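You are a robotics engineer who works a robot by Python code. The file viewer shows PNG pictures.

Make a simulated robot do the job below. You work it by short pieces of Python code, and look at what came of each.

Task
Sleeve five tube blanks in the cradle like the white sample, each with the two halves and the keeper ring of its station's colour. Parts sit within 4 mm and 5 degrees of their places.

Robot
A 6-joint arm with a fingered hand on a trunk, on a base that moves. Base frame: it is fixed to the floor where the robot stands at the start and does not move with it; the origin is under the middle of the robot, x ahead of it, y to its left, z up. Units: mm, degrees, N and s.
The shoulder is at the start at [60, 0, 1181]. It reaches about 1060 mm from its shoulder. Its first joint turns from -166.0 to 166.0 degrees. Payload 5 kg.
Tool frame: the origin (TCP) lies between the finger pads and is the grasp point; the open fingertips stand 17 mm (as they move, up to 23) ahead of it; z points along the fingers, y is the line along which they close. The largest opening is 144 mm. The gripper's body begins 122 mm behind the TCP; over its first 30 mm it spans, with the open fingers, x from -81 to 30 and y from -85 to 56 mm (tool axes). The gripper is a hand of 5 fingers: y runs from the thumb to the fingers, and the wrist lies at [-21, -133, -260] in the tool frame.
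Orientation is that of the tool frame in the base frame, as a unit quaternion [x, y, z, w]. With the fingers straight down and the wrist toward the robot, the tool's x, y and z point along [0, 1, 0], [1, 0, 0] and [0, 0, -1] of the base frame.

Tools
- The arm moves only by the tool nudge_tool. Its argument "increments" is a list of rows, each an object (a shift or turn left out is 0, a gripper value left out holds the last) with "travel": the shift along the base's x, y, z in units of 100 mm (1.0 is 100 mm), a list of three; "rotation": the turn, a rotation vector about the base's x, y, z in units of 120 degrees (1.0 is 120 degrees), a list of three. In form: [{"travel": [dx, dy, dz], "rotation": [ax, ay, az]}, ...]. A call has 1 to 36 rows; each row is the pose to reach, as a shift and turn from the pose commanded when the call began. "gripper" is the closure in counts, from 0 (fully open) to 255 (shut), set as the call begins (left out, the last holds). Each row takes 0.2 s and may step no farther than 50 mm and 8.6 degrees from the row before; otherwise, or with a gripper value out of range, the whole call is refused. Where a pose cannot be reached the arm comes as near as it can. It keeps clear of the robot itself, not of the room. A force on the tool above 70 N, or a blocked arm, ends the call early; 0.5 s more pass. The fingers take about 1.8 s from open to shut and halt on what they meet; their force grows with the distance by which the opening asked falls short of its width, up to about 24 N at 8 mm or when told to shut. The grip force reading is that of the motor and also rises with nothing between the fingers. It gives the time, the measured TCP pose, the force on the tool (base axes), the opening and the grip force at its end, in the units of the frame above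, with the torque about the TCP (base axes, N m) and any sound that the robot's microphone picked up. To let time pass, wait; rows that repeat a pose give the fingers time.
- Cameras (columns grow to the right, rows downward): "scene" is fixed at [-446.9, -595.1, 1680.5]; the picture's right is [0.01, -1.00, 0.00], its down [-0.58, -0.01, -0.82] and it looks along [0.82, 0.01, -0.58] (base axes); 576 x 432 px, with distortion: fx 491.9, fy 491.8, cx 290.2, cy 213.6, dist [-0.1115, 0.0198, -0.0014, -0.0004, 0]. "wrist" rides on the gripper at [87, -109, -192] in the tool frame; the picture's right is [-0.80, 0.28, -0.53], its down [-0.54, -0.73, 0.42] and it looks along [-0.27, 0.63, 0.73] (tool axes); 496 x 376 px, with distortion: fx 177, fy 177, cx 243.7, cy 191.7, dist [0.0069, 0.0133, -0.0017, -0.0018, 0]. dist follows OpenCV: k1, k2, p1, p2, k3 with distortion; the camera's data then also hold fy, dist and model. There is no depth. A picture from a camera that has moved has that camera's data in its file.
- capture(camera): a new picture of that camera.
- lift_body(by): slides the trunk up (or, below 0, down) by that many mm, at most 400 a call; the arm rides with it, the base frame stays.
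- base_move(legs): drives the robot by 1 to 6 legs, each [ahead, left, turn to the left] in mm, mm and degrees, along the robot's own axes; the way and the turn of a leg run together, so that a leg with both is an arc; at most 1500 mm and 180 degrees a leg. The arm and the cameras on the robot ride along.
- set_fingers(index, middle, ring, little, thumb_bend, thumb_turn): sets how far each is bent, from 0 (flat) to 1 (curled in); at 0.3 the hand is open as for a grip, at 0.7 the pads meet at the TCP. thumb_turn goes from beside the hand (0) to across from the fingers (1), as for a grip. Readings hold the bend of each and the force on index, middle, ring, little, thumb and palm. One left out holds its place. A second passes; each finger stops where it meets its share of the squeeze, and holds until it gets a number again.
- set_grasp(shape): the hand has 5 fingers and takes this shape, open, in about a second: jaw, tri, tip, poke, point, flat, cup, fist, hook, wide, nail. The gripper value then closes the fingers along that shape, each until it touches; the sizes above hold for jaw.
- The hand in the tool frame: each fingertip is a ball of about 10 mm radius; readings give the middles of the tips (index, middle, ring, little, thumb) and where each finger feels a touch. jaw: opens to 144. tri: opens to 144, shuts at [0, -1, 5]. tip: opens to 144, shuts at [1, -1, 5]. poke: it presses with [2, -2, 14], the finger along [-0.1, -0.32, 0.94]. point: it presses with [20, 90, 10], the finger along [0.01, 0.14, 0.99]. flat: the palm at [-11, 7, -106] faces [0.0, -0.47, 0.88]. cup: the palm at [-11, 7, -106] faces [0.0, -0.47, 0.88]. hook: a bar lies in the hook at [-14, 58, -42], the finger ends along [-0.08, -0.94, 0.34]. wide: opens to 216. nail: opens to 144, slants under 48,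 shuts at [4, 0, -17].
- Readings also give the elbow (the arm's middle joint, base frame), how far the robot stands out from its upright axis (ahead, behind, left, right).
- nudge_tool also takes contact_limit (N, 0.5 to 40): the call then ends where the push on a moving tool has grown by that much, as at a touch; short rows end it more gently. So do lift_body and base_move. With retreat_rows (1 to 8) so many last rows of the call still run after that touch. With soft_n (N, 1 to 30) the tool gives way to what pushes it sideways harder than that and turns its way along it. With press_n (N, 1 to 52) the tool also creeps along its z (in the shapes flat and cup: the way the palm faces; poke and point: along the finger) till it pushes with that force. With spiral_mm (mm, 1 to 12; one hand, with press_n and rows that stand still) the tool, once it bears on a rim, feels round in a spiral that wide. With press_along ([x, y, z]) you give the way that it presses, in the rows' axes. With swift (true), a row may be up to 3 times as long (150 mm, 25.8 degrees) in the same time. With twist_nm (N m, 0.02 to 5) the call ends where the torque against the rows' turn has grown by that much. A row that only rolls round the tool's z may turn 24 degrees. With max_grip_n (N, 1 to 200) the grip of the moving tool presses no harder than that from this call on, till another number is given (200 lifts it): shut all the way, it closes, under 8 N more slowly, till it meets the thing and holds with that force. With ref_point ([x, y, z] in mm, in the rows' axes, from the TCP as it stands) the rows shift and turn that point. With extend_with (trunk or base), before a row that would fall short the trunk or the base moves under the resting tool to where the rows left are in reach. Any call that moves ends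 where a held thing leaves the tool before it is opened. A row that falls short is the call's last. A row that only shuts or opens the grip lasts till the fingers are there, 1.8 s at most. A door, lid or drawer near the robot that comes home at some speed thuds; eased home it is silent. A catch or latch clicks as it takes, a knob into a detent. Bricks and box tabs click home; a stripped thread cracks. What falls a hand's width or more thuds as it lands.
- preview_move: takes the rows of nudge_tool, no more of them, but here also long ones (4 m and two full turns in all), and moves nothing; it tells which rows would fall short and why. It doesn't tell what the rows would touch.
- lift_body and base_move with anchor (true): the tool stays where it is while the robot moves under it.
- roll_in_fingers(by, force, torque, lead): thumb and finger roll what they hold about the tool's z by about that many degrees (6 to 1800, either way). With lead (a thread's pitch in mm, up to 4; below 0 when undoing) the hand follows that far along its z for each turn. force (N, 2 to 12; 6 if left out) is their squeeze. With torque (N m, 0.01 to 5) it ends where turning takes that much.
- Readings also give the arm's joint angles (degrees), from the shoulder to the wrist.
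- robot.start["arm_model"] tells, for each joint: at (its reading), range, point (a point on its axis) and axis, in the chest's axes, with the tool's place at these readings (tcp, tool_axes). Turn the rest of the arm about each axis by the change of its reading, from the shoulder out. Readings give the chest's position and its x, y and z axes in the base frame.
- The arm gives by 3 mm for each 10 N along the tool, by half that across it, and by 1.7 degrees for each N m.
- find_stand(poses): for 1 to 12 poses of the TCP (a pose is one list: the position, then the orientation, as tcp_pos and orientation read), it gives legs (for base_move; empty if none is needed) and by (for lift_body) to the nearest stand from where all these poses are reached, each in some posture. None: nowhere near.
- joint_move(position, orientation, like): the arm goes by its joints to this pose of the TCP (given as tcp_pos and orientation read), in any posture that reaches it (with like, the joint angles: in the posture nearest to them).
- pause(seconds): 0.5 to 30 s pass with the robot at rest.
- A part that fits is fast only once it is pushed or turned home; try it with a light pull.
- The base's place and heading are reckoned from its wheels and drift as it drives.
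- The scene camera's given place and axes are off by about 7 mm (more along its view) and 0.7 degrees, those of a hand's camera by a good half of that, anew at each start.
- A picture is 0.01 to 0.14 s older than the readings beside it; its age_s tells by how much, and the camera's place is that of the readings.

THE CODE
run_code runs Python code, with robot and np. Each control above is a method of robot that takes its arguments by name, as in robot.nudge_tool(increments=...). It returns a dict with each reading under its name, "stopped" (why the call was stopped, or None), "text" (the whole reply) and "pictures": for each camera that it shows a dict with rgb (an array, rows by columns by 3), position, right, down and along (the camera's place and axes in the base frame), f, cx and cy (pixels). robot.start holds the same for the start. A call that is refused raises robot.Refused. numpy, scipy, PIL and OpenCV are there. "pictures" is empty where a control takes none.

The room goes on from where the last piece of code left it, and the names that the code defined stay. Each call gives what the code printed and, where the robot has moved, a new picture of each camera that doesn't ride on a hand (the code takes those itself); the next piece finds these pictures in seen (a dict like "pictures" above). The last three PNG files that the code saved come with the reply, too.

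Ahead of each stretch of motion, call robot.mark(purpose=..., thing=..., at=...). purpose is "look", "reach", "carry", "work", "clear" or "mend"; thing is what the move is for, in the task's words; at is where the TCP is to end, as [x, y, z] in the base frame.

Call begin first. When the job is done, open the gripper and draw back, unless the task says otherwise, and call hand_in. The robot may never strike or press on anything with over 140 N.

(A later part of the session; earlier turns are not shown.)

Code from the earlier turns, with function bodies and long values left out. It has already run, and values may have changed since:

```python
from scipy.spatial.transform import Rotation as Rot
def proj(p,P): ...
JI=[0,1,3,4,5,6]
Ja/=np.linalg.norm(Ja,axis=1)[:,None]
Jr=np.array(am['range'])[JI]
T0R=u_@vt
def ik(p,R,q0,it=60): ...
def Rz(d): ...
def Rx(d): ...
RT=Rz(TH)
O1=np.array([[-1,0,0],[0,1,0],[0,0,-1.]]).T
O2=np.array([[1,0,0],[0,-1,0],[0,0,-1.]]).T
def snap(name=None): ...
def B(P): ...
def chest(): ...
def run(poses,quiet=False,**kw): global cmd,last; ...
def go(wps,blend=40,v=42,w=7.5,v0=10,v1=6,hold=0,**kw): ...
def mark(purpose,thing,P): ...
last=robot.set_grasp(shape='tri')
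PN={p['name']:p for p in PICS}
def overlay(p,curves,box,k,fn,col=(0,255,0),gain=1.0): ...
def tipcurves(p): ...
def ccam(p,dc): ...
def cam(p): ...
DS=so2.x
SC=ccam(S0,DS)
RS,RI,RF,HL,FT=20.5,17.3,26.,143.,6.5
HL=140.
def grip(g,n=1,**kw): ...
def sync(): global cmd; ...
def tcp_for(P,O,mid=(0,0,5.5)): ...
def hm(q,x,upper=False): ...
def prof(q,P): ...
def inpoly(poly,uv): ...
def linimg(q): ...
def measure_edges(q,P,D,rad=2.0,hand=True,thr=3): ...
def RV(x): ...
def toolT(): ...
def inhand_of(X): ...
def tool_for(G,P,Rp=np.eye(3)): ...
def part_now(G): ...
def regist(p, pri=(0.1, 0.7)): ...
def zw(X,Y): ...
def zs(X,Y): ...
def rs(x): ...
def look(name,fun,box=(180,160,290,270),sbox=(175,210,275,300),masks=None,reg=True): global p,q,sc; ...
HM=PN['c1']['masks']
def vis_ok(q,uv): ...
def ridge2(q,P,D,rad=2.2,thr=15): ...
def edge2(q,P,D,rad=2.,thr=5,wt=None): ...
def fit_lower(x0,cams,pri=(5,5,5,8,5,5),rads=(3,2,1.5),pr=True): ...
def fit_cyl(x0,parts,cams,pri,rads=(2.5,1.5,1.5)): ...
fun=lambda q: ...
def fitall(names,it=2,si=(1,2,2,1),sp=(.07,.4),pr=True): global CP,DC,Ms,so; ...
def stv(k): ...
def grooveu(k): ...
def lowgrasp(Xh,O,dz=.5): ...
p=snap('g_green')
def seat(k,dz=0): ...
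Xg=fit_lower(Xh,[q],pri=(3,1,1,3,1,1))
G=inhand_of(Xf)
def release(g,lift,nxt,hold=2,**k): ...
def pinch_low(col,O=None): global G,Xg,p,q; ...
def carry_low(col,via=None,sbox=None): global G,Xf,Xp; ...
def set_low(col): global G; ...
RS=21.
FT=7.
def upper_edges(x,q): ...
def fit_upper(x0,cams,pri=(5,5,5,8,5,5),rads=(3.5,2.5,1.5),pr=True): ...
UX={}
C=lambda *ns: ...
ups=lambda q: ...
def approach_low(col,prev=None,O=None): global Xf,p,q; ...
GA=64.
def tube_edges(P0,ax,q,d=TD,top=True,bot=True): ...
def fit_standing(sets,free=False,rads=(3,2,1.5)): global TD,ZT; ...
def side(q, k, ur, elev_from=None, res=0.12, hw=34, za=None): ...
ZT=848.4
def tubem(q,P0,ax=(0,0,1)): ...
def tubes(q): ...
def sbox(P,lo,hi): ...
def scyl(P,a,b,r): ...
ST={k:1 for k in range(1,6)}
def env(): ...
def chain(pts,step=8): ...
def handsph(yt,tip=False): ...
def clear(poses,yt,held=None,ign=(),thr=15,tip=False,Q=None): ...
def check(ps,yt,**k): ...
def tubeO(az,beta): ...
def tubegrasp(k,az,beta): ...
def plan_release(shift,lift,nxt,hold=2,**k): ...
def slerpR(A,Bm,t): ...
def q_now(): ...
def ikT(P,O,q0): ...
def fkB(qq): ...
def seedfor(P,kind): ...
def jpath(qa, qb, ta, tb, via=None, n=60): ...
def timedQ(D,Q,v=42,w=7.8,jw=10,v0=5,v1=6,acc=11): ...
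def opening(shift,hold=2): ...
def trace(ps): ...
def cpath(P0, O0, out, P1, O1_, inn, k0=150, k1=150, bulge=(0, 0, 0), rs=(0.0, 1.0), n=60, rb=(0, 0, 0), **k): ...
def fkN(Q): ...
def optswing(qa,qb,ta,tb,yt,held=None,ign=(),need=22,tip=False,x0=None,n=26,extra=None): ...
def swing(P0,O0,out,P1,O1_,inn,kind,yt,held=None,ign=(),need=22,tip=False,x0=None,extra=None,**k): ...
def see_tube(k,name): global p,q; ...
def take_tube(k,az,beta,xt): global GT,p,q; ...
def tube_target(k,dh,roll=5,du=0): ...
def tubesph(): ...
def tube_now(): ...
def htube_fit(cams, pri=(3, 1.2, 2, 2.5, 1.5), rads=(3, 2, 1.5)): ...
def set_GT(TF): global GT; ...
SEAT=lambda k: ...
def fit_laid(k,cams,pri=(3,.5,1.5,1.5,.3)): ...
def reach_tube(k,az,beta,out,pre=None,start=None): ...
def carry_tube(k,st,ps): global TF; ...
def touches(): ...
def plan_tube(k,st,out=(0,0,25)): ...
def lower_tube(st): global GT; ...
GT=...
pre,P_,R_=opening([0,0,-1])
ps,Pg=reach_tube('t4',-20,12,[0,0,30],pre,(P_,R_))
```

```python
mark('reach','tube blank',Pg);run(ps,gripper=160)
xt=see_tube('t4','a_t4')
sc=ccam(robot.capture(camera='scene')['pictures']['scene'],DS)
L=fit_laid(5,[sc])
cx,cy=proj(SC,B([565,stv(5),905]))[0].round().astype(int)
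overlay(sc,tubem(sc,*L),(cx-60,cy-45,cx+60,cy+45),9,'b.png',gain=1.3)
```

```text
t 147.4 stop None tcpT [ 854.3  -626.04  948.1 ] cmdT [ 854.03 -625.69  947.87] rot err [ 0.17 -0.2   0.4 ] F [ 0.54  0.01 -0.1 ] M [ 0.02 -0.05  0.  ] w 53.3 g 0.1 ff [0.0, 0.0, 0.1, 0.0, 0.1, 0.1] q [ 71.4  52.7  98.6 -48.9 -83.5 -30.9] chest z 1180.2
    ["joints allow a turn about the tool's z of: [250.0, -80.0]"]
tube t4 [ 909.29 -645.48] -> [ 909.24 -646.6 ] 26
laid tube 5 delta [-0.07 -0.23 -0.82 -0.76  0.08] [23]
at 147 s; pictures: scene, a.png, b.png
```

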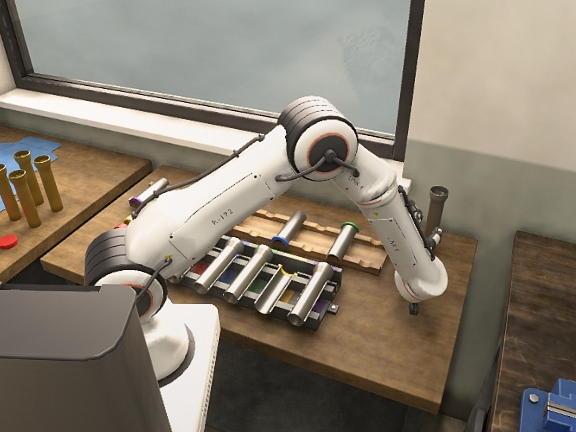

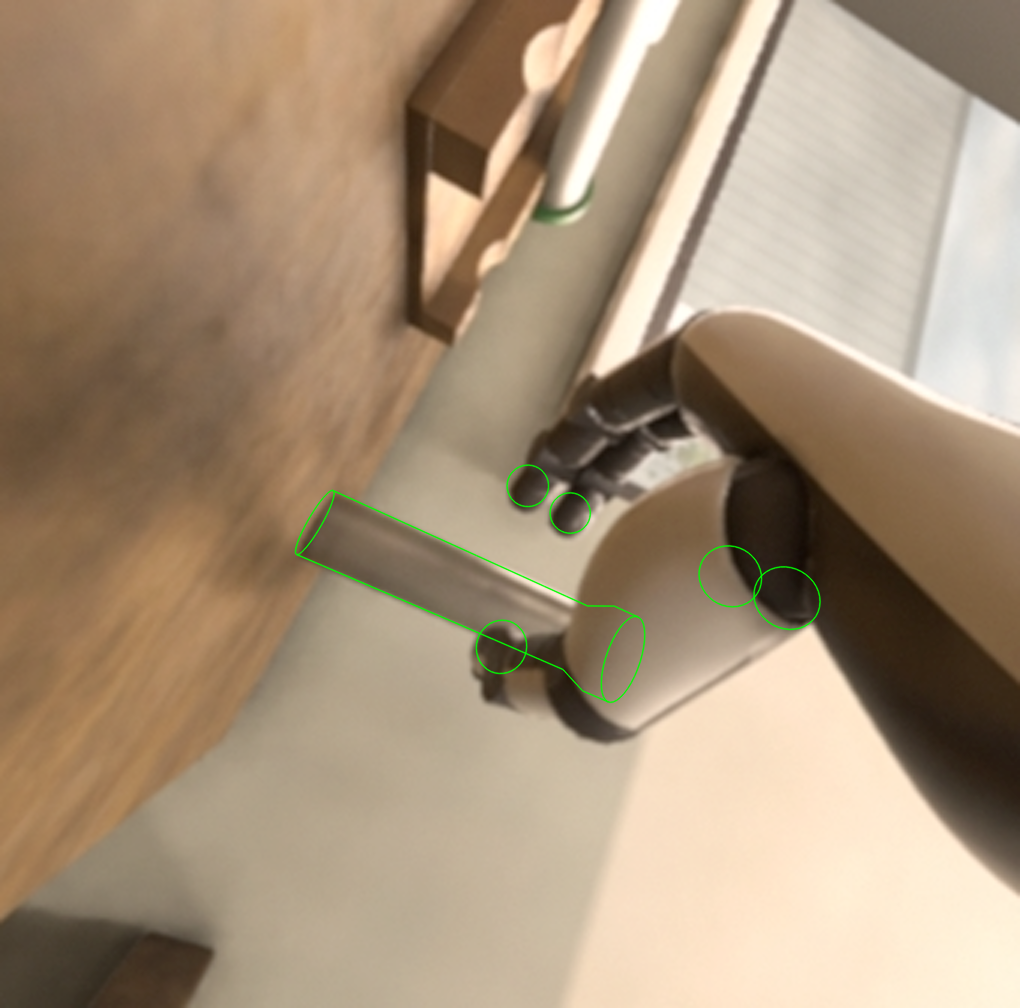

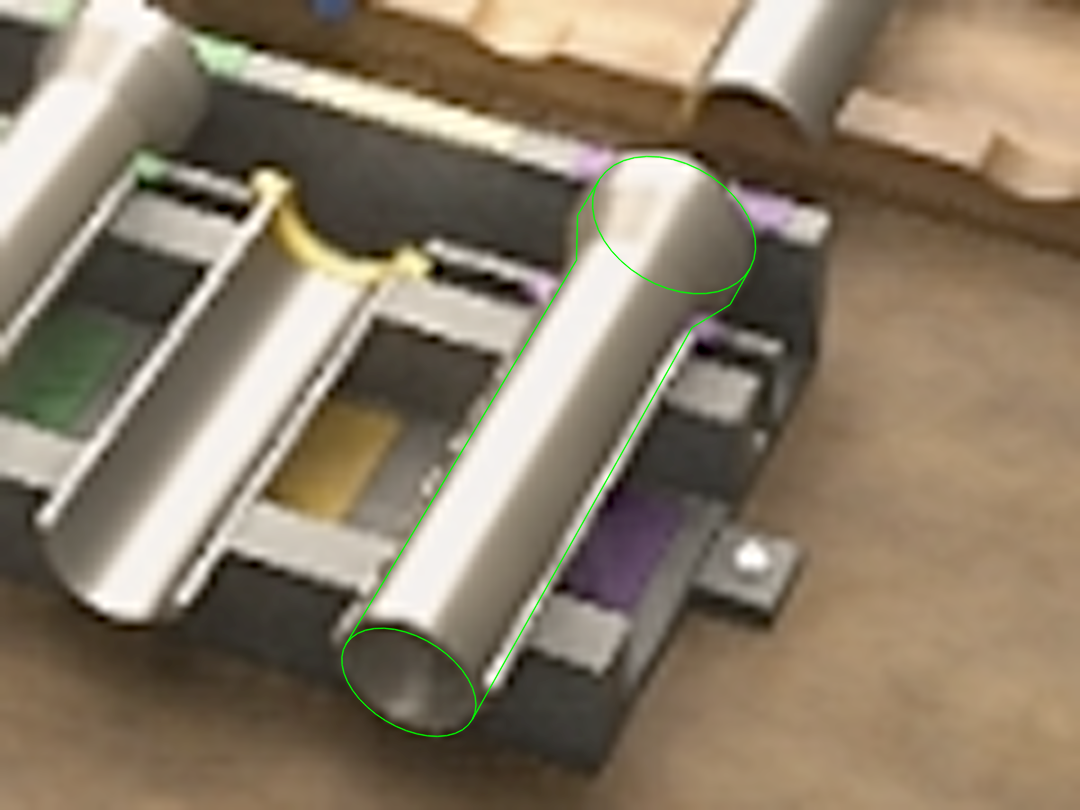

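```python
take_tube('t4',-20,12,xt)
t=touches();print(t)
if t[0] and t[1] and t[4]: GT=(GT[0]+[0,((t[0][1]+t[1][1])/2+t[4][1])/2-GT[0][1],2],GT[1])
print(GT)
ps=plan_tube('t4',4)
```

```text
t 148.8 stop None tcpT [ 904.03 -645.45  936.9 ] cmdT [ 904.54 -645.21  936.44] rot err [ 0.18 -0.1  -0.22] F [ 1.21 -0.02  0.6 ] M [ 0.05  0.02 -0.03] w 53.3 g 0.1 ff [0.0, 0.1, 0.0, 0.1, 0.0, 0.1] q [ 68.9  58.7  87.5 -49.4 -79.8 -27.6] chest z 1181.9
    ["joints allow a turn about the tool's z of: [250.0, -90.0]"]
t 151.0 stop None tcpT [ 903.57 -645.65  936.9 ] cmdT [ 904.54 -645.21  936.44] rot err [ 0.18 -0.1  -0.22] F [ 0.51 -0.43 -0.1 ] M [-0.   -0.02 -0.02] w 31.1 g 7.1 ff [4.3, 2.7, 0.1, 0.1, 7.2, 0.0] q [ 68.9  58.7  87.7 -49.4 -79.8 -27.6] chest z 1181.8
    ['mean force: [0.25, 0.4, -0.14]', 'touch: [[12.1, 17.9, 7.2], [-12.2, 15.7, 3.7], -, -, [-0.2, -19.3, 3.4]]', "joints allow a turn about the tool's z of: [250.0, -90.0]"]
[[12.6, 25.1, 6.1], [-11.8, 24.1, 5.4], [-35.4, -8.1, -92.2], [-52.5, -9.0, -99.2], [-0.6, -28.3, 3.2]]
GT (array([85.41,  0.75, 23.88]), array([-0.98,  0.  , -0.21]))
[[12.1, 17.9, 7.2], [-12.2, 15.7, 3.7], None, None, [-0.2, -19.3, 3.4]]
(array([85.41, -1.25, 25.88]), array([-0.98,  0.  , -0.21]))
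rows 20 ok True min [  53.   25.   88. -123.  -90.  -27.] max [ 71.  58. 113. -50. -79.  72.] maxstep [2. 3. 2. 6. 2. 8.]
   {('held', 'table'): (-4.3, 0), ('held', 'backwall'): (7.5, 19), ('held', 'saddleR'): (16.7, 19), ('held', 'low4'): (13.4, 19)}
[[904, -646, 945], [903, -645, 963], [894, -632, 977], [879, -613, 986], [861, -591, 995], [841, -570, 1003], [820, -548, 1010], [799, -527, 1015], [776, -506, 1018], [754, -485, 1019], [731, -465, 1016], [708, -445, 1011], [684, -426, 1003], [658, -408, 994], [632, -392, 984], [607, -378, 974], [587, -368, 965], [572, -361, 956], [565, -358, 944], [565, -358, 937]]
at 151 s; pictures: scene, b.png
```

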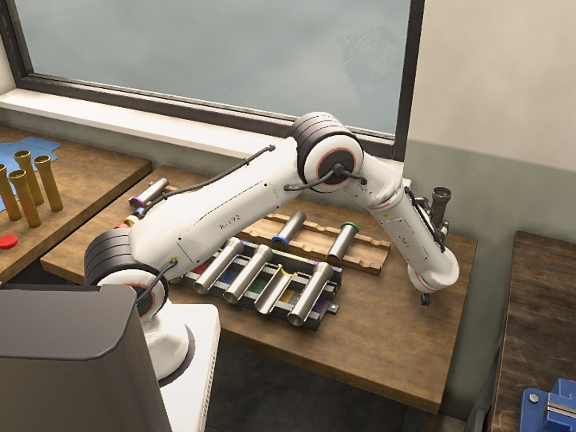

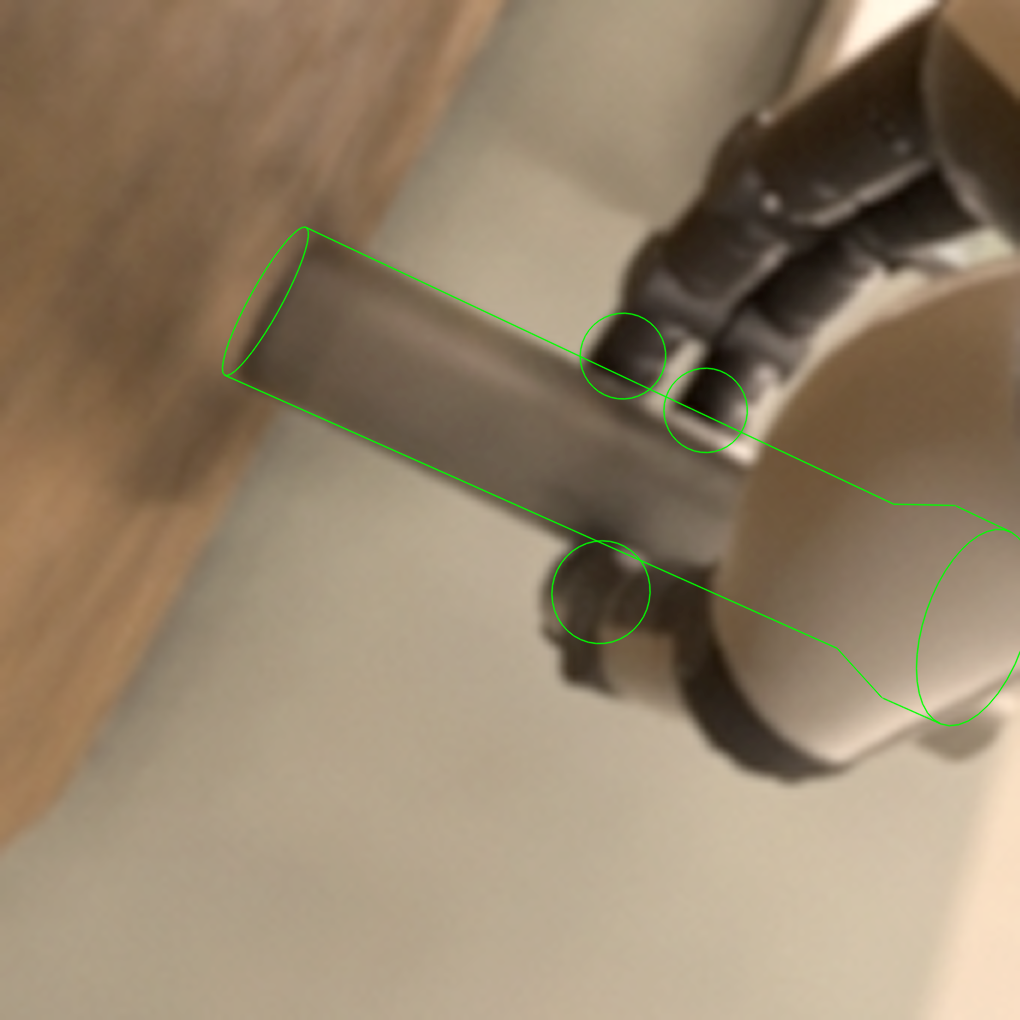

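```python
carry_tube('t4',4,ps)
```

```text
t 155.7 stop None tcpT [ 566.32 -358.32  937.7 ] cmdT [ 565.3  -358.23  937.15] rot err [-0.06 -0.06  0.24] F [ 0.66 -0.26 -2.1 ] M [0.   0.04 0.01] w 29.5 g 12.9 ff [6.8, 5.6, 0.0, 0.0, 12.6, 0.0] q [  53.2   28.7  112.7 -123.   -88.2   71.4] chest z 1181.7
    ['touch: [[11.6, 17.3, 6.3], [-12.2, 17.0, 4.5], -, -, [-0.4, -18.7, 4.1]]', "joints allow a turn about the tool's z of: [90.0, -110.0]"]
regist e_t4 68 [ 0.21  0.02  0.08 -0.21 -0.2  -1.39] shiftT [-0.45 -0.87  1.03]
tube delta [ 2.3  -0.64 -0.92  0.83 -0.35] sd [0.36 0.79 1.46 1.46 0.78] [17, 30] -> [ 479.71 -358.88  930.3 ] [ 1.   -0.   -0.01]
at 156 s; pictures: scene, a.png, b.png
```

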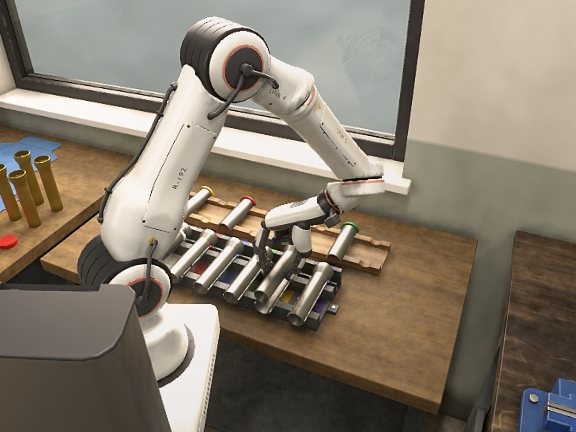

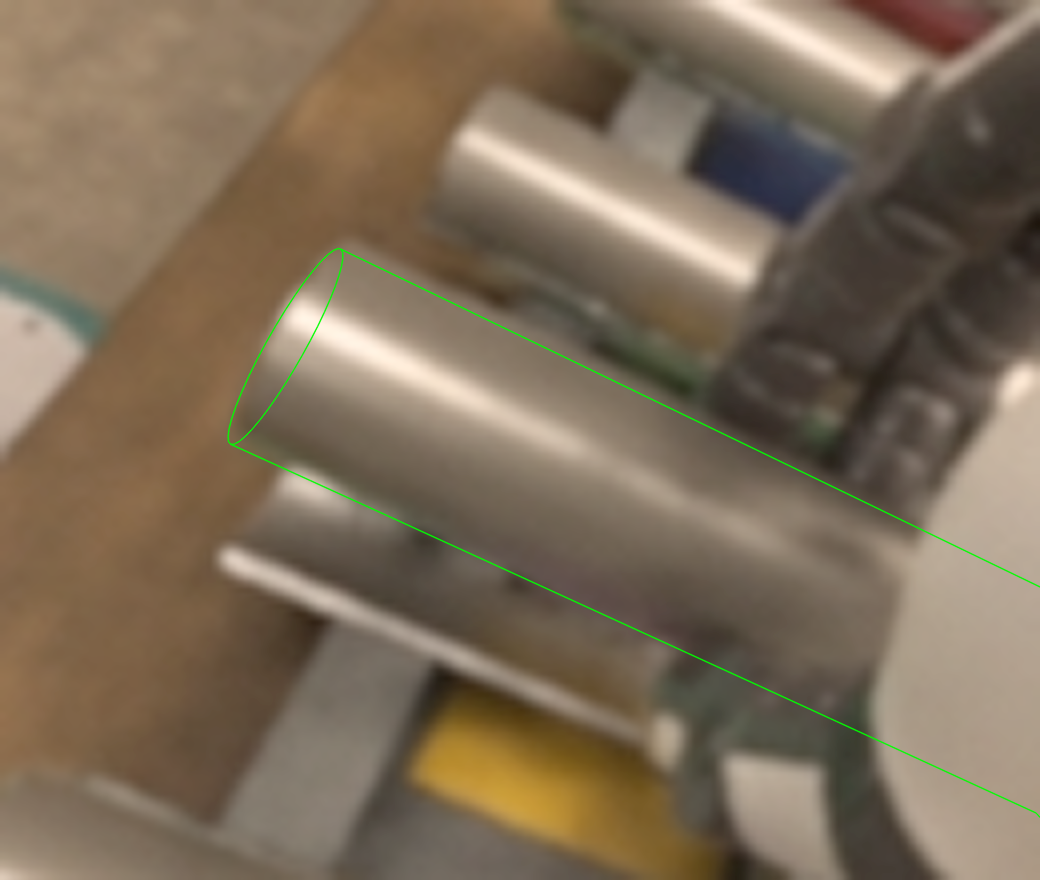

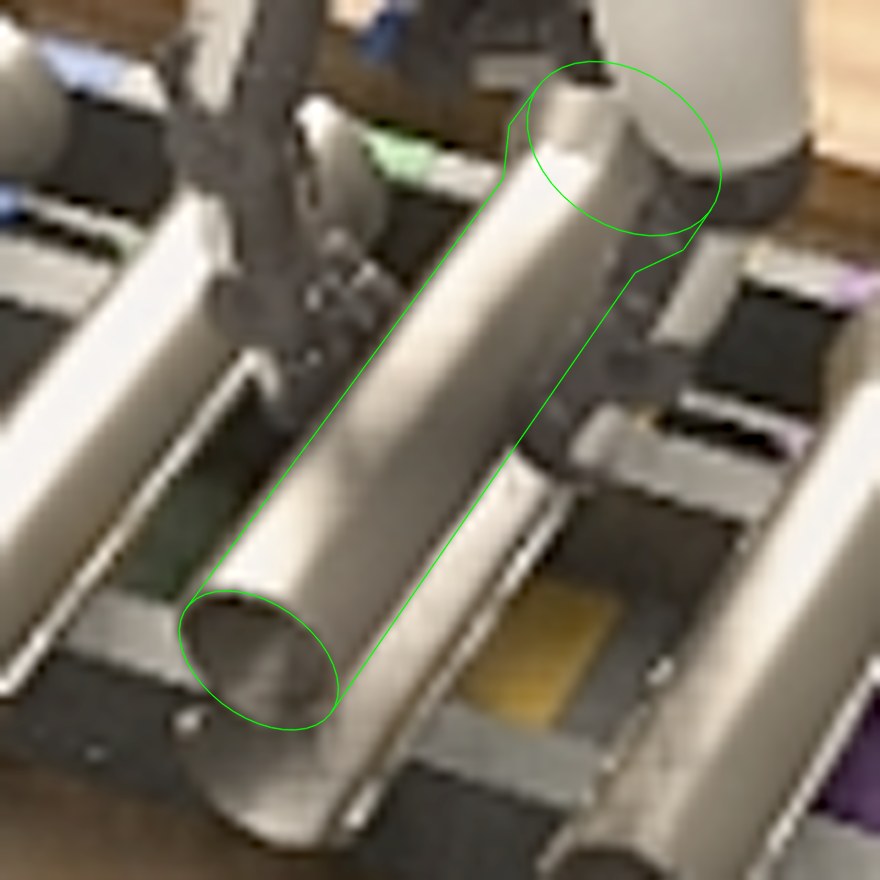

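```python
lower_tube(4)
```

```text
y touch -0.7750000000000004 cam -1.6454447629230553
dh 36.85156197947754 8.087525489937548
t 157.6 stop None tcpT [ 565.36 -358.62  911.6 ] cmdT [ 565.38 -358.19  910.1 ] rot err [-0.15  0.04 -0.11] F [-0.05 -0.13 -2.4 ] M [ 0.02  0.01 -0.06] w 29.9 g 12.4 ff [7.5, 5.4, 0.0, 0.0, 12.7, 0.1] q [  53.4   31.4  113.3 -123.8  -84.    67.2] chest z 1181.7
    ['touch: [[13.1, 17.0, 6.1], [-12.1, 17.3, 4.5], -, -, [-0.3, -19.1, 3.0]]', "joints allow a turn about the tool's z of: [90.0, -110.0]"]
(array([ 478.85, -358.59,  903.15]), array([ 1., -0., -0.])) [[ 552.02 -334.4   910.07]
 [ 576.72 -334.02  906.63]
 [ 564.18 -384.7   905.53]]
regist f_4 70 [ 0.01 -0.02  0.05 -0.48  0.73 -1.81] shiftT [-0.35 -1.86  0.68]
at 158 s; pictures: scene, a.png, b.png
```

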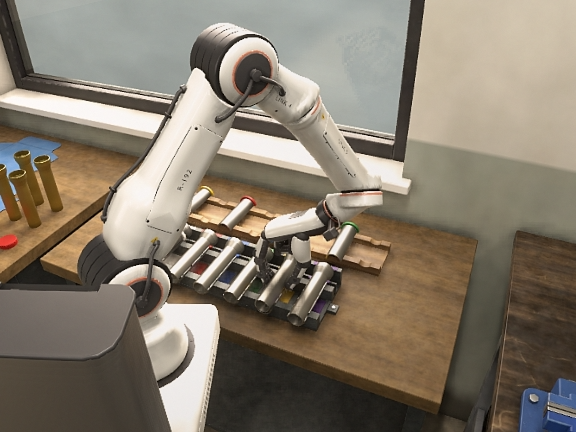

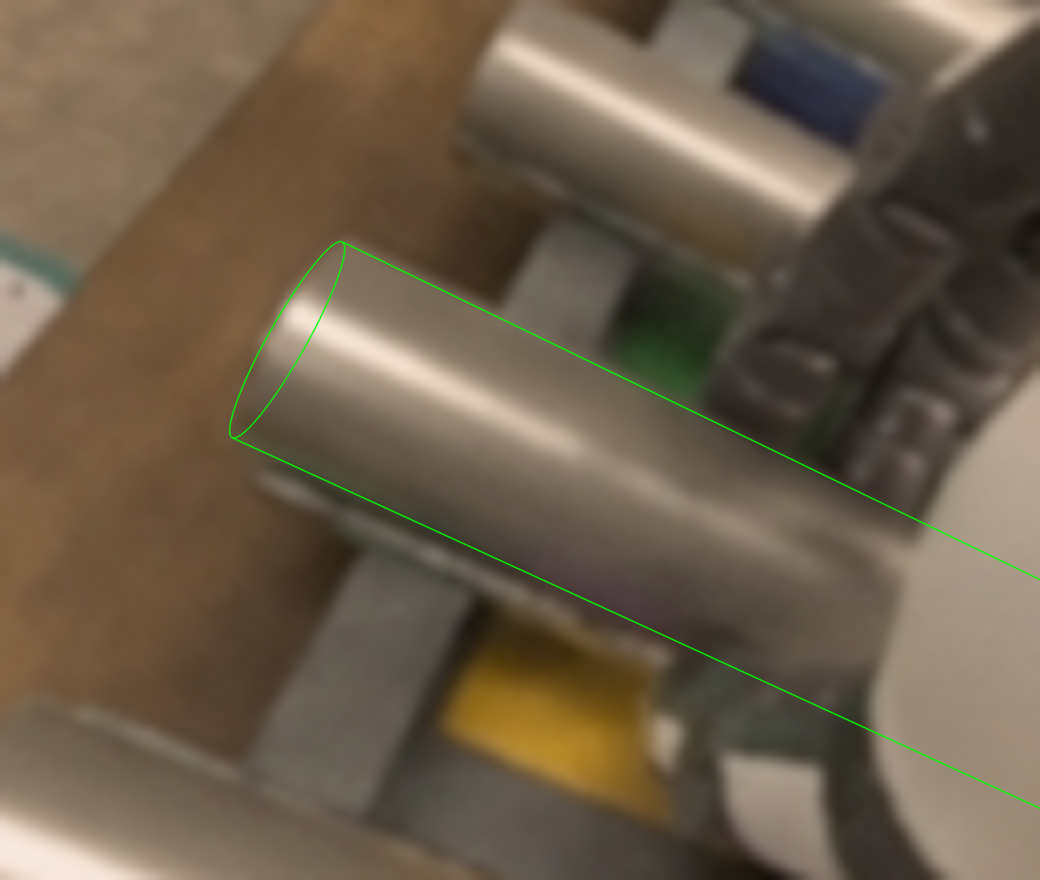

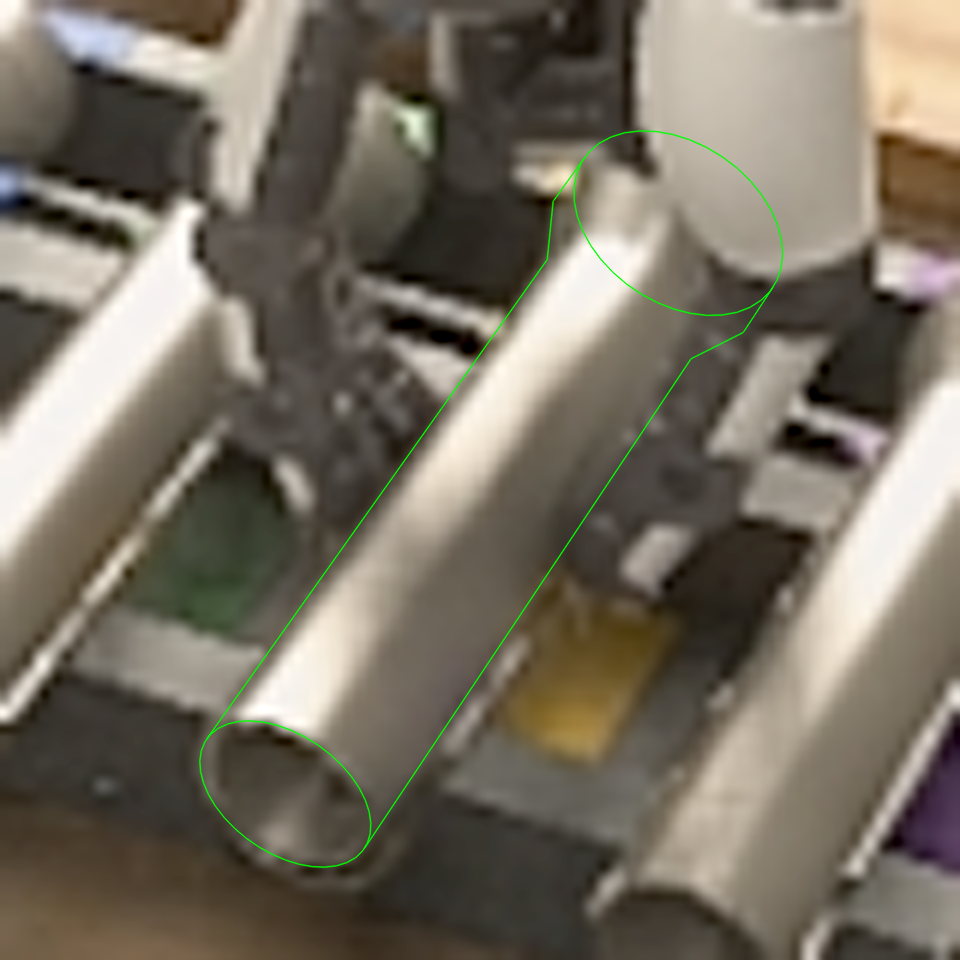

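```python
print(Jr.T)
c,C_=chest()
def sols(P,O):
    out=[]
    for kind in('O1','O2a','O2b'):
        qq,ok=ik(C_.T@(B(P)-c),C_.T@RT@O,seedfor(P,kind),200)
        if ok and not any(np.abs(qq-o).max()<2 for o in out): out.append(qq.round())
    return [o.tolist() for o in out]
for nm,P in[('purple pick',[785,181,878]),('blue pick',[789,-285,878]),('st5',[556,stv(5),900]),('st2',[556,stv(2),900])]:
    print(nm,'O1',sols(np.array(P,float),Rx(5)@O1),'O2',sols(np.array(P,float),Rx(-5)@O2))
print(O2)
```

```text
[[-164.  -84.    2. -164. -164. -172.]
 [ 164.  118.  147.  164.  164.  172.]]
purple pick O1 [[-3.0, 55.0, 73.0, -109.0, -54.0, 91.0]] O2 []
blue pick O1 [[40.0, 50.0, 84.0, -113.0, -80.0, 72.0]] O2 [[10.0, 43.0, 96.0, 154.0, -74.0, -25.0], [10.0, 43.0, 96.0, -68.0, 74.0, 114.0]]
st5 O1 [[66.0, 32.0, 113.0, -124.0, -82.0, 51.0]] O2 [[26.0, 15.0, 143.0, 124.0, -53.0, -18.0], [26.0, 15.0, 143.0, -84.0, 53.0, 134.0]]
st2 O1 [[37.0, 20.0, 134.0, -109.0, -62.0, 49.0]] O2 [[-12.0, 22.0, 131.0, 161.0, -72.0, -5.0], [-12.0, 22.0, 131.0, -59.0, 72.0, 135.0]]
[[ 1.  0.  0.]
 [ 0. -1.  0.]
 [ 0.  0. -1.]]
at 158 s; pictures: none, as the robot has not moved
```

```python
def jline(qa,qb,n=21):
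    Q=qa+(qb-qa)*np.linspace(0,1,n)[:,None];P,R,pts=fkN(Q)
    for q_,p_,r_ in zip(Q,P,R):
        print(q_.round().astype(int),p_.round().astype(int),'z',r_[:,2].round(2),'x',r_[:,0].round(2))
    print('rot path',np.degrees(Rot.from_matrix(R[1:]@R[:-1].transpose(0,2,1)).magnitude()).sum(),'len',np.linalg.norm(np.diff(P,axis=0),axis=1).sum())
    return Q
qa=ikT(np.array([785,181,940.]),Rx(5)@O1,seedfor([785,181,940],'O1'))
qb=ikT(np.array([556,stv(5),950.]),Rx(-5)@O2,seedfor([556,stv(5),950],'O2b'))
Q=jline(qa,qb,13)
qb=ikT(np.array([556,stv(5),950.]),Rx(-5)@O2,seedfor([556,stv(5),950],'O2a'))
Q=jline(qa,qb,13)
qa=ikT(np.array([789,-285,940.]),Rx(-5)@O2,seedfor([789,-285,940],'O2b'))
qb=ikT(np.array([556,stv(2),950.]),Rx(5)@O1,seedfor([556,stv(2),950],'O1'))
Q=jline(qa,qb,13)
print(last['joint angles'],JI,Ja,T0R)
```

```text
[  -3   50   74 -112  -57   98] [785 181 940] z [ 0.    0.09 -1.  ] x [-1.  0. -0.]
[   0   46   80 -109  -48  100] [813 158 951] z [ 0.    0.13 -0.99] x [-0.97  0.25  0.03]
[   2   42   85 -106  -38  102] [839 124 960] z [ 0.01  0.16 -0.99] x [-0.87  0.49  0.07]
[   4   39   91 -103  -29  104] [861  81 967] z [ 0.03  0.18 -0.98] x [-0.71  0.69  0.11]
[   7   35   97 -101  -19  106] [875  29 970] z [ 0.05  0.19 -0.98] x [-0.51  0.85  0.14]
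[  9  31 103 -98 -10 108] [881 -31 971] z [ 0.08  0.19 -0.98] x [-0.27  0.95  0.17]
[ 12  28 108 -95   0 110] [874 -96 969] z [ 0.1   0.18 -0.98] x [-0.01  0.98  0.18]
[ 14  24 114 -92  10 112] [ 855 -164  966] z [ 0.12  0.16 -0.98] x [0.25 0.95 0.18]
[ 17  20 120 -89  19 114] [ 821 -232  961] z [ 0.12  0.12 -0.99] x [0.5  0.85 0.17]
[ 19  17 126 -86  29 116] [ 773 -296  956] z [ 0.12  0.07 -0.99] x [0.71 0.69 0.14]
[ 22  13 132 -83  38 118] [ 712 -354  952] z [ 0.1   0.02 -0.99] x [0.87 0.49 0.1 ]
[ 24   9 137 -80  48 120] [ 639 -402  950] z [ 0.06 -0.04 -1.  ] x [0.97 0.25 0.05]
[ 26   6 143 -77  57 122] [ 556 -438  950] z [ 0.   -0.09 -1.  ] x [1. 0. 0.]
rot path 181.22995878153804 len 799.7127805379012
[  -3   50   74 -112  -57   98] [785 181 940] z [ 0.    0.09 -1.  ] x [-1.  0. -0.]
[  0  46  80 -92 -57  88] [796 204 990] z [ 0.01  0.33 -0.95] x [-0.99  0.12  0.03]
[  2  42  85 -71 -57  77] [ 828  207 1047] z [ 0.09  0.52 -0.85] x [-0.96  0.28  0.06]
[  4  39  91 -51 -57  67] [ 874  183 1100] z [ 0.25  0.63 -0.74] x [-0.88  0.46  0.1 ]
[  7  35  97 -30 -57  56] [ 924  130 1144] z [ 0.43  0.64 -0.63] x [-0.74  0.65  0.15]
[  9  31 103 -10 -57  46] [ 965   49 1171] z [ 0.62  0.55 -0.56] x [-0.53  0.82  0.22]
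[ 12  28 108  11 -57  35] [ 987  -53 1178] z [ 0.75  0.38 -0.54] x [-0.26  0.92  0.29]
[ 14  24 114  31 -57  25] [ 980 -165 1165] z [ 0.8   0.17 -0.57] x [0.05 0.94 0.34]
[ 17  20 120  51 -57  14] [ 941 -273 1134] z [ 0.76 -0.04 -0.65] x [0.36 0.86 0.36]
[ 19  17 126  72 -57   4] [ 871 -363 1091] z [ 0.62 -0.2  -0.76] x [0.63 0.7  0.33]
[ 22  13 132  92 -57  -7] [ 775 -425 1041] z [ 0.42 -0.27 -0.87] x [0.84 0.48 0.26]
[ 24   9 137 113 -57 -17] [ 666 -450  992] z [ 0.2  -0.23 -0.95] x [0.96 0.23 0.14]
[ 26   6 143 133 -57 -28] [ 556 -438  950] z [-0.   -0.09 -1.  ] x [ 1. -0. -0.]
rot path 211.7051931560319 len 1199.2699178850335
[ 10  37  96 -67  79 107] [ 789 -285  940] z [ 0.   -0.09 -1.  ] x [ 1. -0. -0.]
[ 12  35 100 -71  67 103] [ 818 -299  942] z [ 0.02 -0.08 -1.  ] x [ 0.97  0.25 -0.  ]
[ 14  33 103 -75  54  99] [ 840 -305  944] z [ 0.03 -0.08 -1.  ] x [ 0.87  0.49 -0.01]
[ 16  31 106 -78  42  95] [ 854 -304  946] z [ 0.04 -0.09 -1.  ] x [ 0.71  0.7  -0.04]
[ 19  29 109 -82  30  91] [ 858 -297  946] z [ 0.04 -0.1  -0.99] x [ 0.51  0.86 -0.06]
[ 21  27 112 -86  18  87] [ 853 -286  945] z [ 0.04 -0.1  -0.99] x [ 0.26  0.96 -0.09]
[ 23  25 115 -89   6  83] [ 837 -271  943] z [ 0.05 -0.11 -0.99] x [ 0.    0.99 -0.11]
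[ 26  23 119 -93  -7  78] [ 812 -255  940] z [ 0.05 -0.11 -0.99] x [-0.26  0.96 -0.12]
[ 28  21 122 -96 -19  74] [ 776 -239  938] z [ 0.06 -0.09 -0.99] x [-0.51  0.86 -0.11]
[  30   18  125 -100  -31   70] [ 732 -224  937] z [ 0.06 -0.07 -1.  ] x [-0.71  0.69 -0.09]
[  32   16  128 -104  -43   66] [ 679 -211  938] z [ 0.05 -0.03 -1.  ] x [-0.87  0.49 -0.06]
[  35   14  131 -107  -56   62] [ 620 -203  942] z [ 0.04  0.02 -1.  ] x [-0.97  0.25 -0.03]
[  37   12  134 -111  -68   58] [ 556 -198  950] z [ 0.    0.09 -1.  ] x [-1. -0. -0.]
rot path 180.8792846068622 len 406.9242613305095
[53.4, 31.4, 0.0, 113.3, -123.8, -84.0, 67.2] [0, 1, 3, 4, 5, 6] [[-0.   -0.   -1.  ]
 [ 0.82 -0.57 -0.  ]
 [ 0.82 -0.57 -0.  ]
 [-0.54 -0.77 -0.36]
 [-0.39  0.05 -0.92]
 [ 0.6  -0.   -0.8 ]] [[ 0.  1. -0.]
 [ 1. -0. -0.]
 [-0. -0. -1.]]
at 158 s; pictures: none, as the robot has not moved
```

```python
ST[4]=2
def upO(col,phi=5):
    yaw=((UX[col][5]+90)%180)-90
    return Rz(yaw)@(Rx(-phi)@O2 if col=='blue' else Rx(phi)@O1)
def upgrasp(X,O,h=3.): return tcp_for(X[:3]+[0,0,h],O,(0,-.8,4.9))
def reach_up(col,out,pre=None,start=None,kind='O1',phi=5,dz=36,yt=37):
    O=upO(col,phi);Pg=upgrasp(UX[col],O)
    if start is None: sync();P_,R_=toolT()
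    else: P_,R_=start
    ps=(pre or [])+swing(P_,R_,out,Pg+[0,0,dz],O,[0,0,-8],kind,yt)
    check(ps,yt,thr=20);trace(ps)
    print('final',clear([(B(Pg+[0,0,d]),RT@O) for d in(24,12,0)],yt,thr=25))
    return ps,Pg
pre,P_,R_=opening([0,0,-1.5])
ps,Pg=reach_up('yellow',[0,0,30],pre,(P_,R_));print(len(ps),Pg,GA,RI,RS,RF,FT,HL)
q=cam(PN['a_t4'])
def boxl(lo,hi):
    L=[]
    for z in(lo[2],hi[2]): L.append(np.array([B([a,b,z]) for a,b in[(lo[0],lo[1]),(hi[0],lo[1]),(hi[0],hi[1]),(lo[0],hi[1]),(lo[0],lo[1])]]))
    return L
overlay(q,boxl([733,-555,ZT],[848,-400,ZT+6])+boxl([733,-555,ZT+6],[753,-400,871]),(170,40,290,170),8,'a.png',gain=1.4)
```

```text
rows 18 ok True min [  11.   27.   86. -124.  -89.   67.] max [  54.   45.  113. -108.  -61.   86.] maxstep [5. 2. 3. 2. 3. 3.]
   {('index', 'low3'): (18.5, 1), ('index', 'tube3'): (16.8, 1), ('index', 'low4'): (12.4, 1), ('index', 'tube4'): (12.6, 1), ('middle', 'saddleR'): (17.3, 1), ('middle', 'low3'): (13.3, 1), ('middle', 'tube3'): (8.8, 1), ('middle', 'low4'): (9.7, 1), ('middle', 'tube4'): (11.5, 1), ('thumb', 'low4'): (6.8, 1), ('thumb', 'tube4'): (9.8, 1), ('thumb', 'low5'): (11.9, 1), ('thumb', 'tube5'): (14.0, 1), ('thumb', 'Uyellow'): (17.7, 17)}
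[[565, -359, 911], [565, -359, 910], [565, -359, 919], [565, -359, 938], [582, -343, 954], [610, -315, 958], [636, -283, 959], [661, -250, 957], [684, -216, 954], [706, -180, 950], [726, -144, 946], [744, -107, 942], [761, -69, 939], [775, -34, 937], [785, -6, 935], [792, 15, 931], [795, 26, 923], [795, 26, 915]]
final {('index', 'Uyellow'): (7.1, 2), ('middle', 'Uyellow'): (7.1, 2), ('thumb', 'Uyellow'): (5.4, 2), ('middle', 'railR'): (11.3, 2), ('thumb', 'table'): (8.9, 2), ('thumb', 'railR'): (22.8, 2), ('index', 'table'): (17.8, 2), ('index', 'railF'): (22.5, 2), ('middle', 'table'): (17.8, 2)}
18 [795.46  25.97 879.07] 64.0 17.3 21.0 26.0 7.0 140.0
at 158 s; pictures: a.png
```

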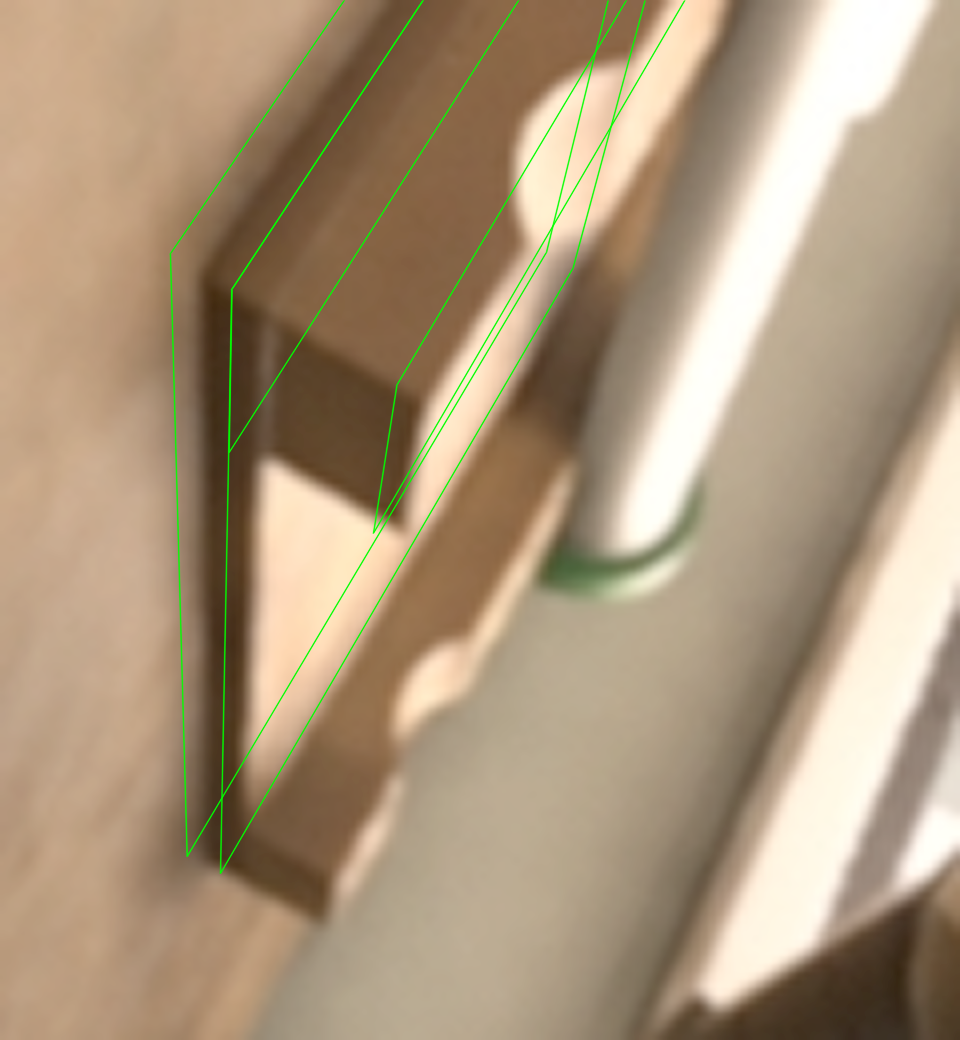

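```python
def upgrasp(X,O,h=3.5): return tcp_for(X[:3]+[0,0,h],O,(0,-.8,4.9))
def see_up(col):
    global p,q,Xu
    p=snap('u_'+col);PN['u_'+col]=p;p['masks']=HM;q=cam(p)
    Xu=fit_upper(UX[col],[q],pri=(3,2,1,.3,.3,2));print('was',UX[col])
    overlay(q,hm(q,Xu,True)+tipcurves(q),(150,150,290,290),7,'a.png',gain=1.2)
ps,Pg=reach_up('yellow',[0,0,30],pre,(P_,R_),phi=3)
mark('reach','yellow upper half',Pg);run(ps,gripper=160)
see_up('yellow')
sc=ccam(robot.capture(camera='scene')['pictures']['scene'],DS)
L=fit_laid(4,[sc])
cx,cy=proj(SC,B([565,stv(4),905]))[0].round().astype(int)
overlay(sc,tubem(sc,*L),(cx-70,cy-45,cx+50,cy+45),9,'b.png',gain=1.3)
```

```text
rows 18 ok True min [  10.   27.   85. -124.  -89.   67.] max [  54.   45.  113. -111.  -60.   88.] maxstep [5. 2. 3. 2. 3. 3.]
   {('index', 'low3'): (18.5, 1), ('index', 'tube3'): (16.8, 1), ('index', 'low4'): (12.4, 1), ('index', 'tube4'): (12.6, 1), ('middle', 'saddleR'): (17.3, 1), ('middle', 'low3'): (13.3, 1), ('middle', 'tube3'): (8.8, 1), ('middle', 'low4'): (9.7, 1), ('middle', 'tube4'): (11.5, 1), ('thumb', 'low4'): (6.8, 1), ('thumb', 'tube4'): (9.8, 1), ('thumb', 'low5'): (11.9, 1), ('thumb', 'tube5'): (14.0, 1), ('thumb', 'Uyellow'): (19.1, 17)}
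[[565, -359, 911], [565, -359, 910], [565, -359, 919], [565, -359, 938], [581, -342, 953], [606, -312, 958], [630, -278, 960], [653, -244, 959], [674, -209, 957], [696, -173, 953], [716, -138, 949], [737, -102, 946], [756, -65, 942], [772, -32, 939], [784, -5, 936], [792, 16, 932], [795, 26, 923], [795, 26, 916]]
final {('index', 'Uyellow'): (7.0, 2), ('middle', 'railR'): (11.1, 2), ('middle', 'Uyellow'): (7.0, 2), ('thumb', 'Uyellow'): (5.5, 2), ('thumb', 'table'): (10.7, 2), ('thumb', 'railR'): (22.8, 2), ('index', 'table'): (17.0, 2), ('index', 'railF'): (22.4, 2), ('middle', 'table'): (17.0, 2)}
t 163.4 stop None tcpT [795.22  27.38 912.9 ] cmdT [795.47  26.14 915.56] rot err [-0.17 -0.09  0.19] F [0.41 0.07 0.8 ] M [ 0.01  0.04 -0.03] w 52.4 g 0.0 ff [0.0, 0.0, 0.0, 0.0, 0.1, 0.1] q [   9.5   45.1   85.1 -111.4  -60.2   86.3] chest z 1181.1
    ["joints allow a turn about the tool's z of: [60.0, -80.0]"]
fit [796.43  26.69 870.34  -0.08  -0.05  -1.63] sd [0.26 0.56 0.87 0.3  0.3  0.42] [30] med 0.45
was [795.46  25.6  871.12  -0.01  -0.05  -1.16]
laid tube 4 delta [-0.38 -0.07 -0.4  -1.01  0.09] [25]
at 163 s; pictures: scene, a.png, b.png
```

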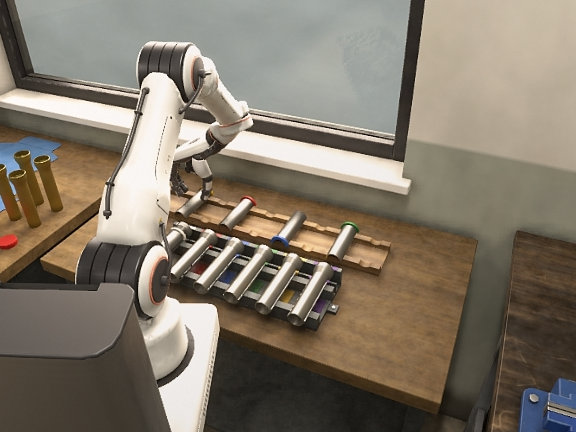

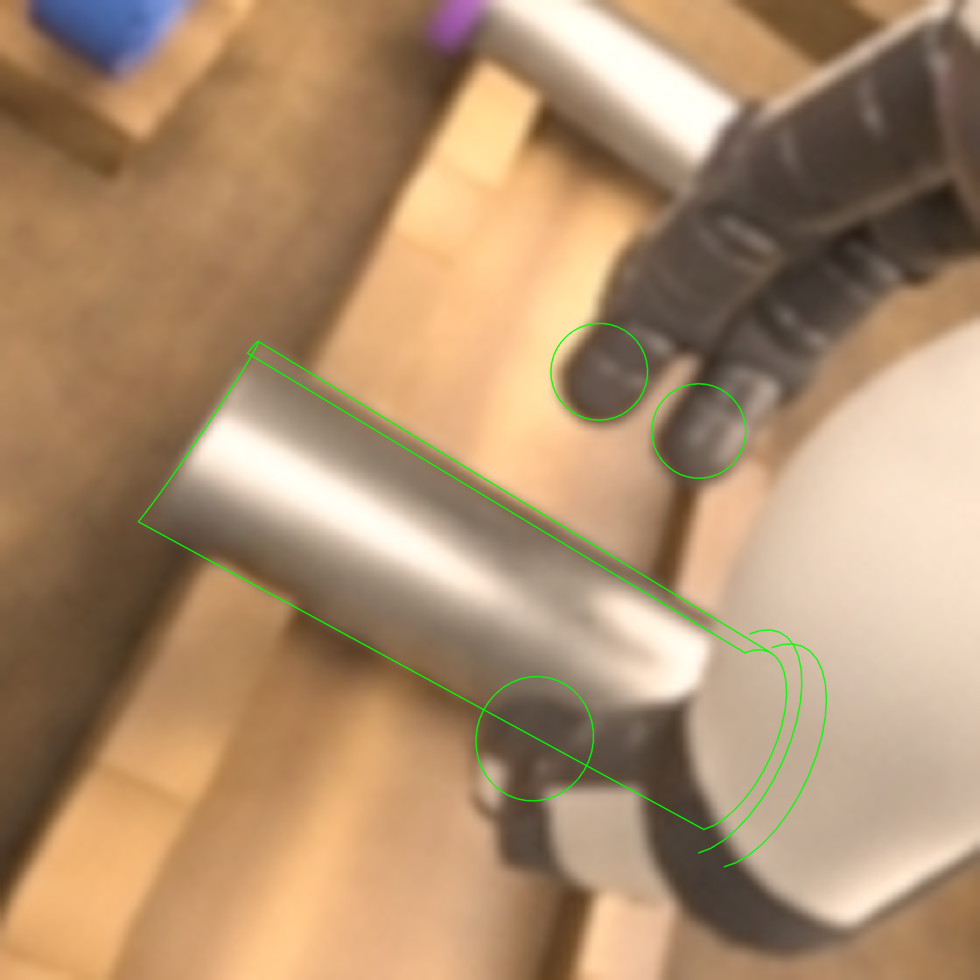

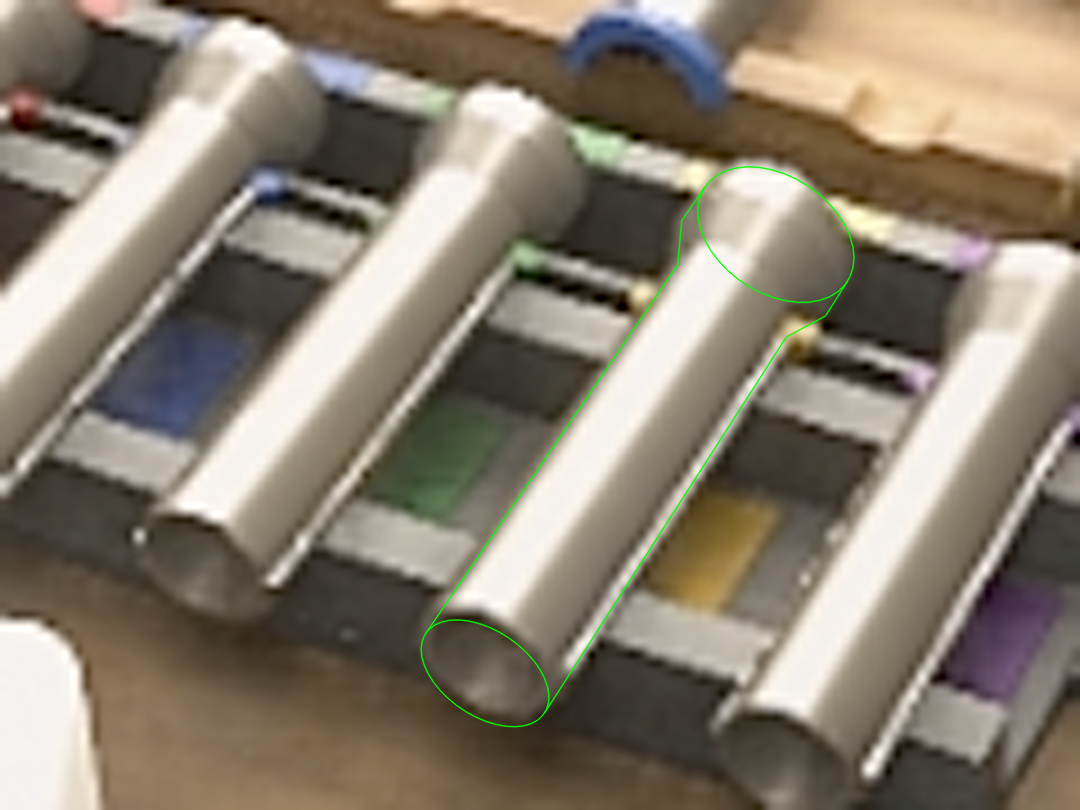

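```python
def pinch_up(col,phi=3,h=3.5):
    global p,q,Xg,G
    UX[col]=Xu.copy();O=upO(col,phi);sync()
    go([(upgrasp(Xu,O,h),O)],v=14,contact_limit=4)
    if last['stopped']: return False
    grip(255,max_grip_n=5);print(last['fingertips'])
    p=snap('gu_'+col);PN['gu_'+col]=p;p['masks']=HM;q=cam(p)
    Xg=fit_upper(Xu,[q],pri=(2,1.5,1,.3,.3,1.5));G=inhand_of(Xg);print('G',G[0])
    overlay(q,hm(q,Xg,True)+tipcurves(q),(150,150,290,290),7,'a.png',gain=1.2);return True
pinch_up('yellow')
```

```text
t 165.2 stop None tcpT [796.31  27.63 879.4 ] cmdT [796.44  27.24 878.77] rot err [0.37 0.14 0.2 ] F [-0.25  0.33 -1.  ] M [ 0.01  0.   -0.02] w 52.4 g 0.0 ff [0.0, 0.1, 0.0, 0.0, 0.0, 0.1] q [   9.8   48.8   84.4 -109.6  -58.5   82.9] chest z 1181.1
    ["joints allow a turn about the tool's z of: [60.0, -80.0]"]
t 166.3 stop None tcpT [796.39  27.45 879.5 ] cmdT [796.44  27.24 878.77] rot err [0.37 0.14 0.2 ] F [-0.18 -0.84  1.1 ] M [0.01 0.02 0.  ] w 38.7 g 5.0 ff [2.9, 1.3, 0.0, 0.1, 4.7, 0.0] q [   9.8   48.7   84.5 -109.6  -58.5   82.8] chest z 1181.0
    ['mean force: [-0.04, 0.32, 0.2]', 'touch: [[11.6, 20.3, 6.0], [-13.2, 19.8, 6.7], -, -, [0.6, -21.4, 4.2]]', "joints allow a turn about the tool's z of: [60.0, -80.0]"]
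[[11.8, 28.1, 6.3], [-13.3, 28.1, 4.9], [-34.9, -10.3, -81.9], [-50.4, -10.9, -90.4], [-0.3, -30.9, 4.5]]
fit [795.8   24.85 869.26  -0.11  -0.11  -1.03] sd [0.27 0.58 0.86 0.3  0.3  0.54] [22] med 0.41
G [ 0.5  -3.2  10.07]
at 166 s; pictures: scene, a.png
```

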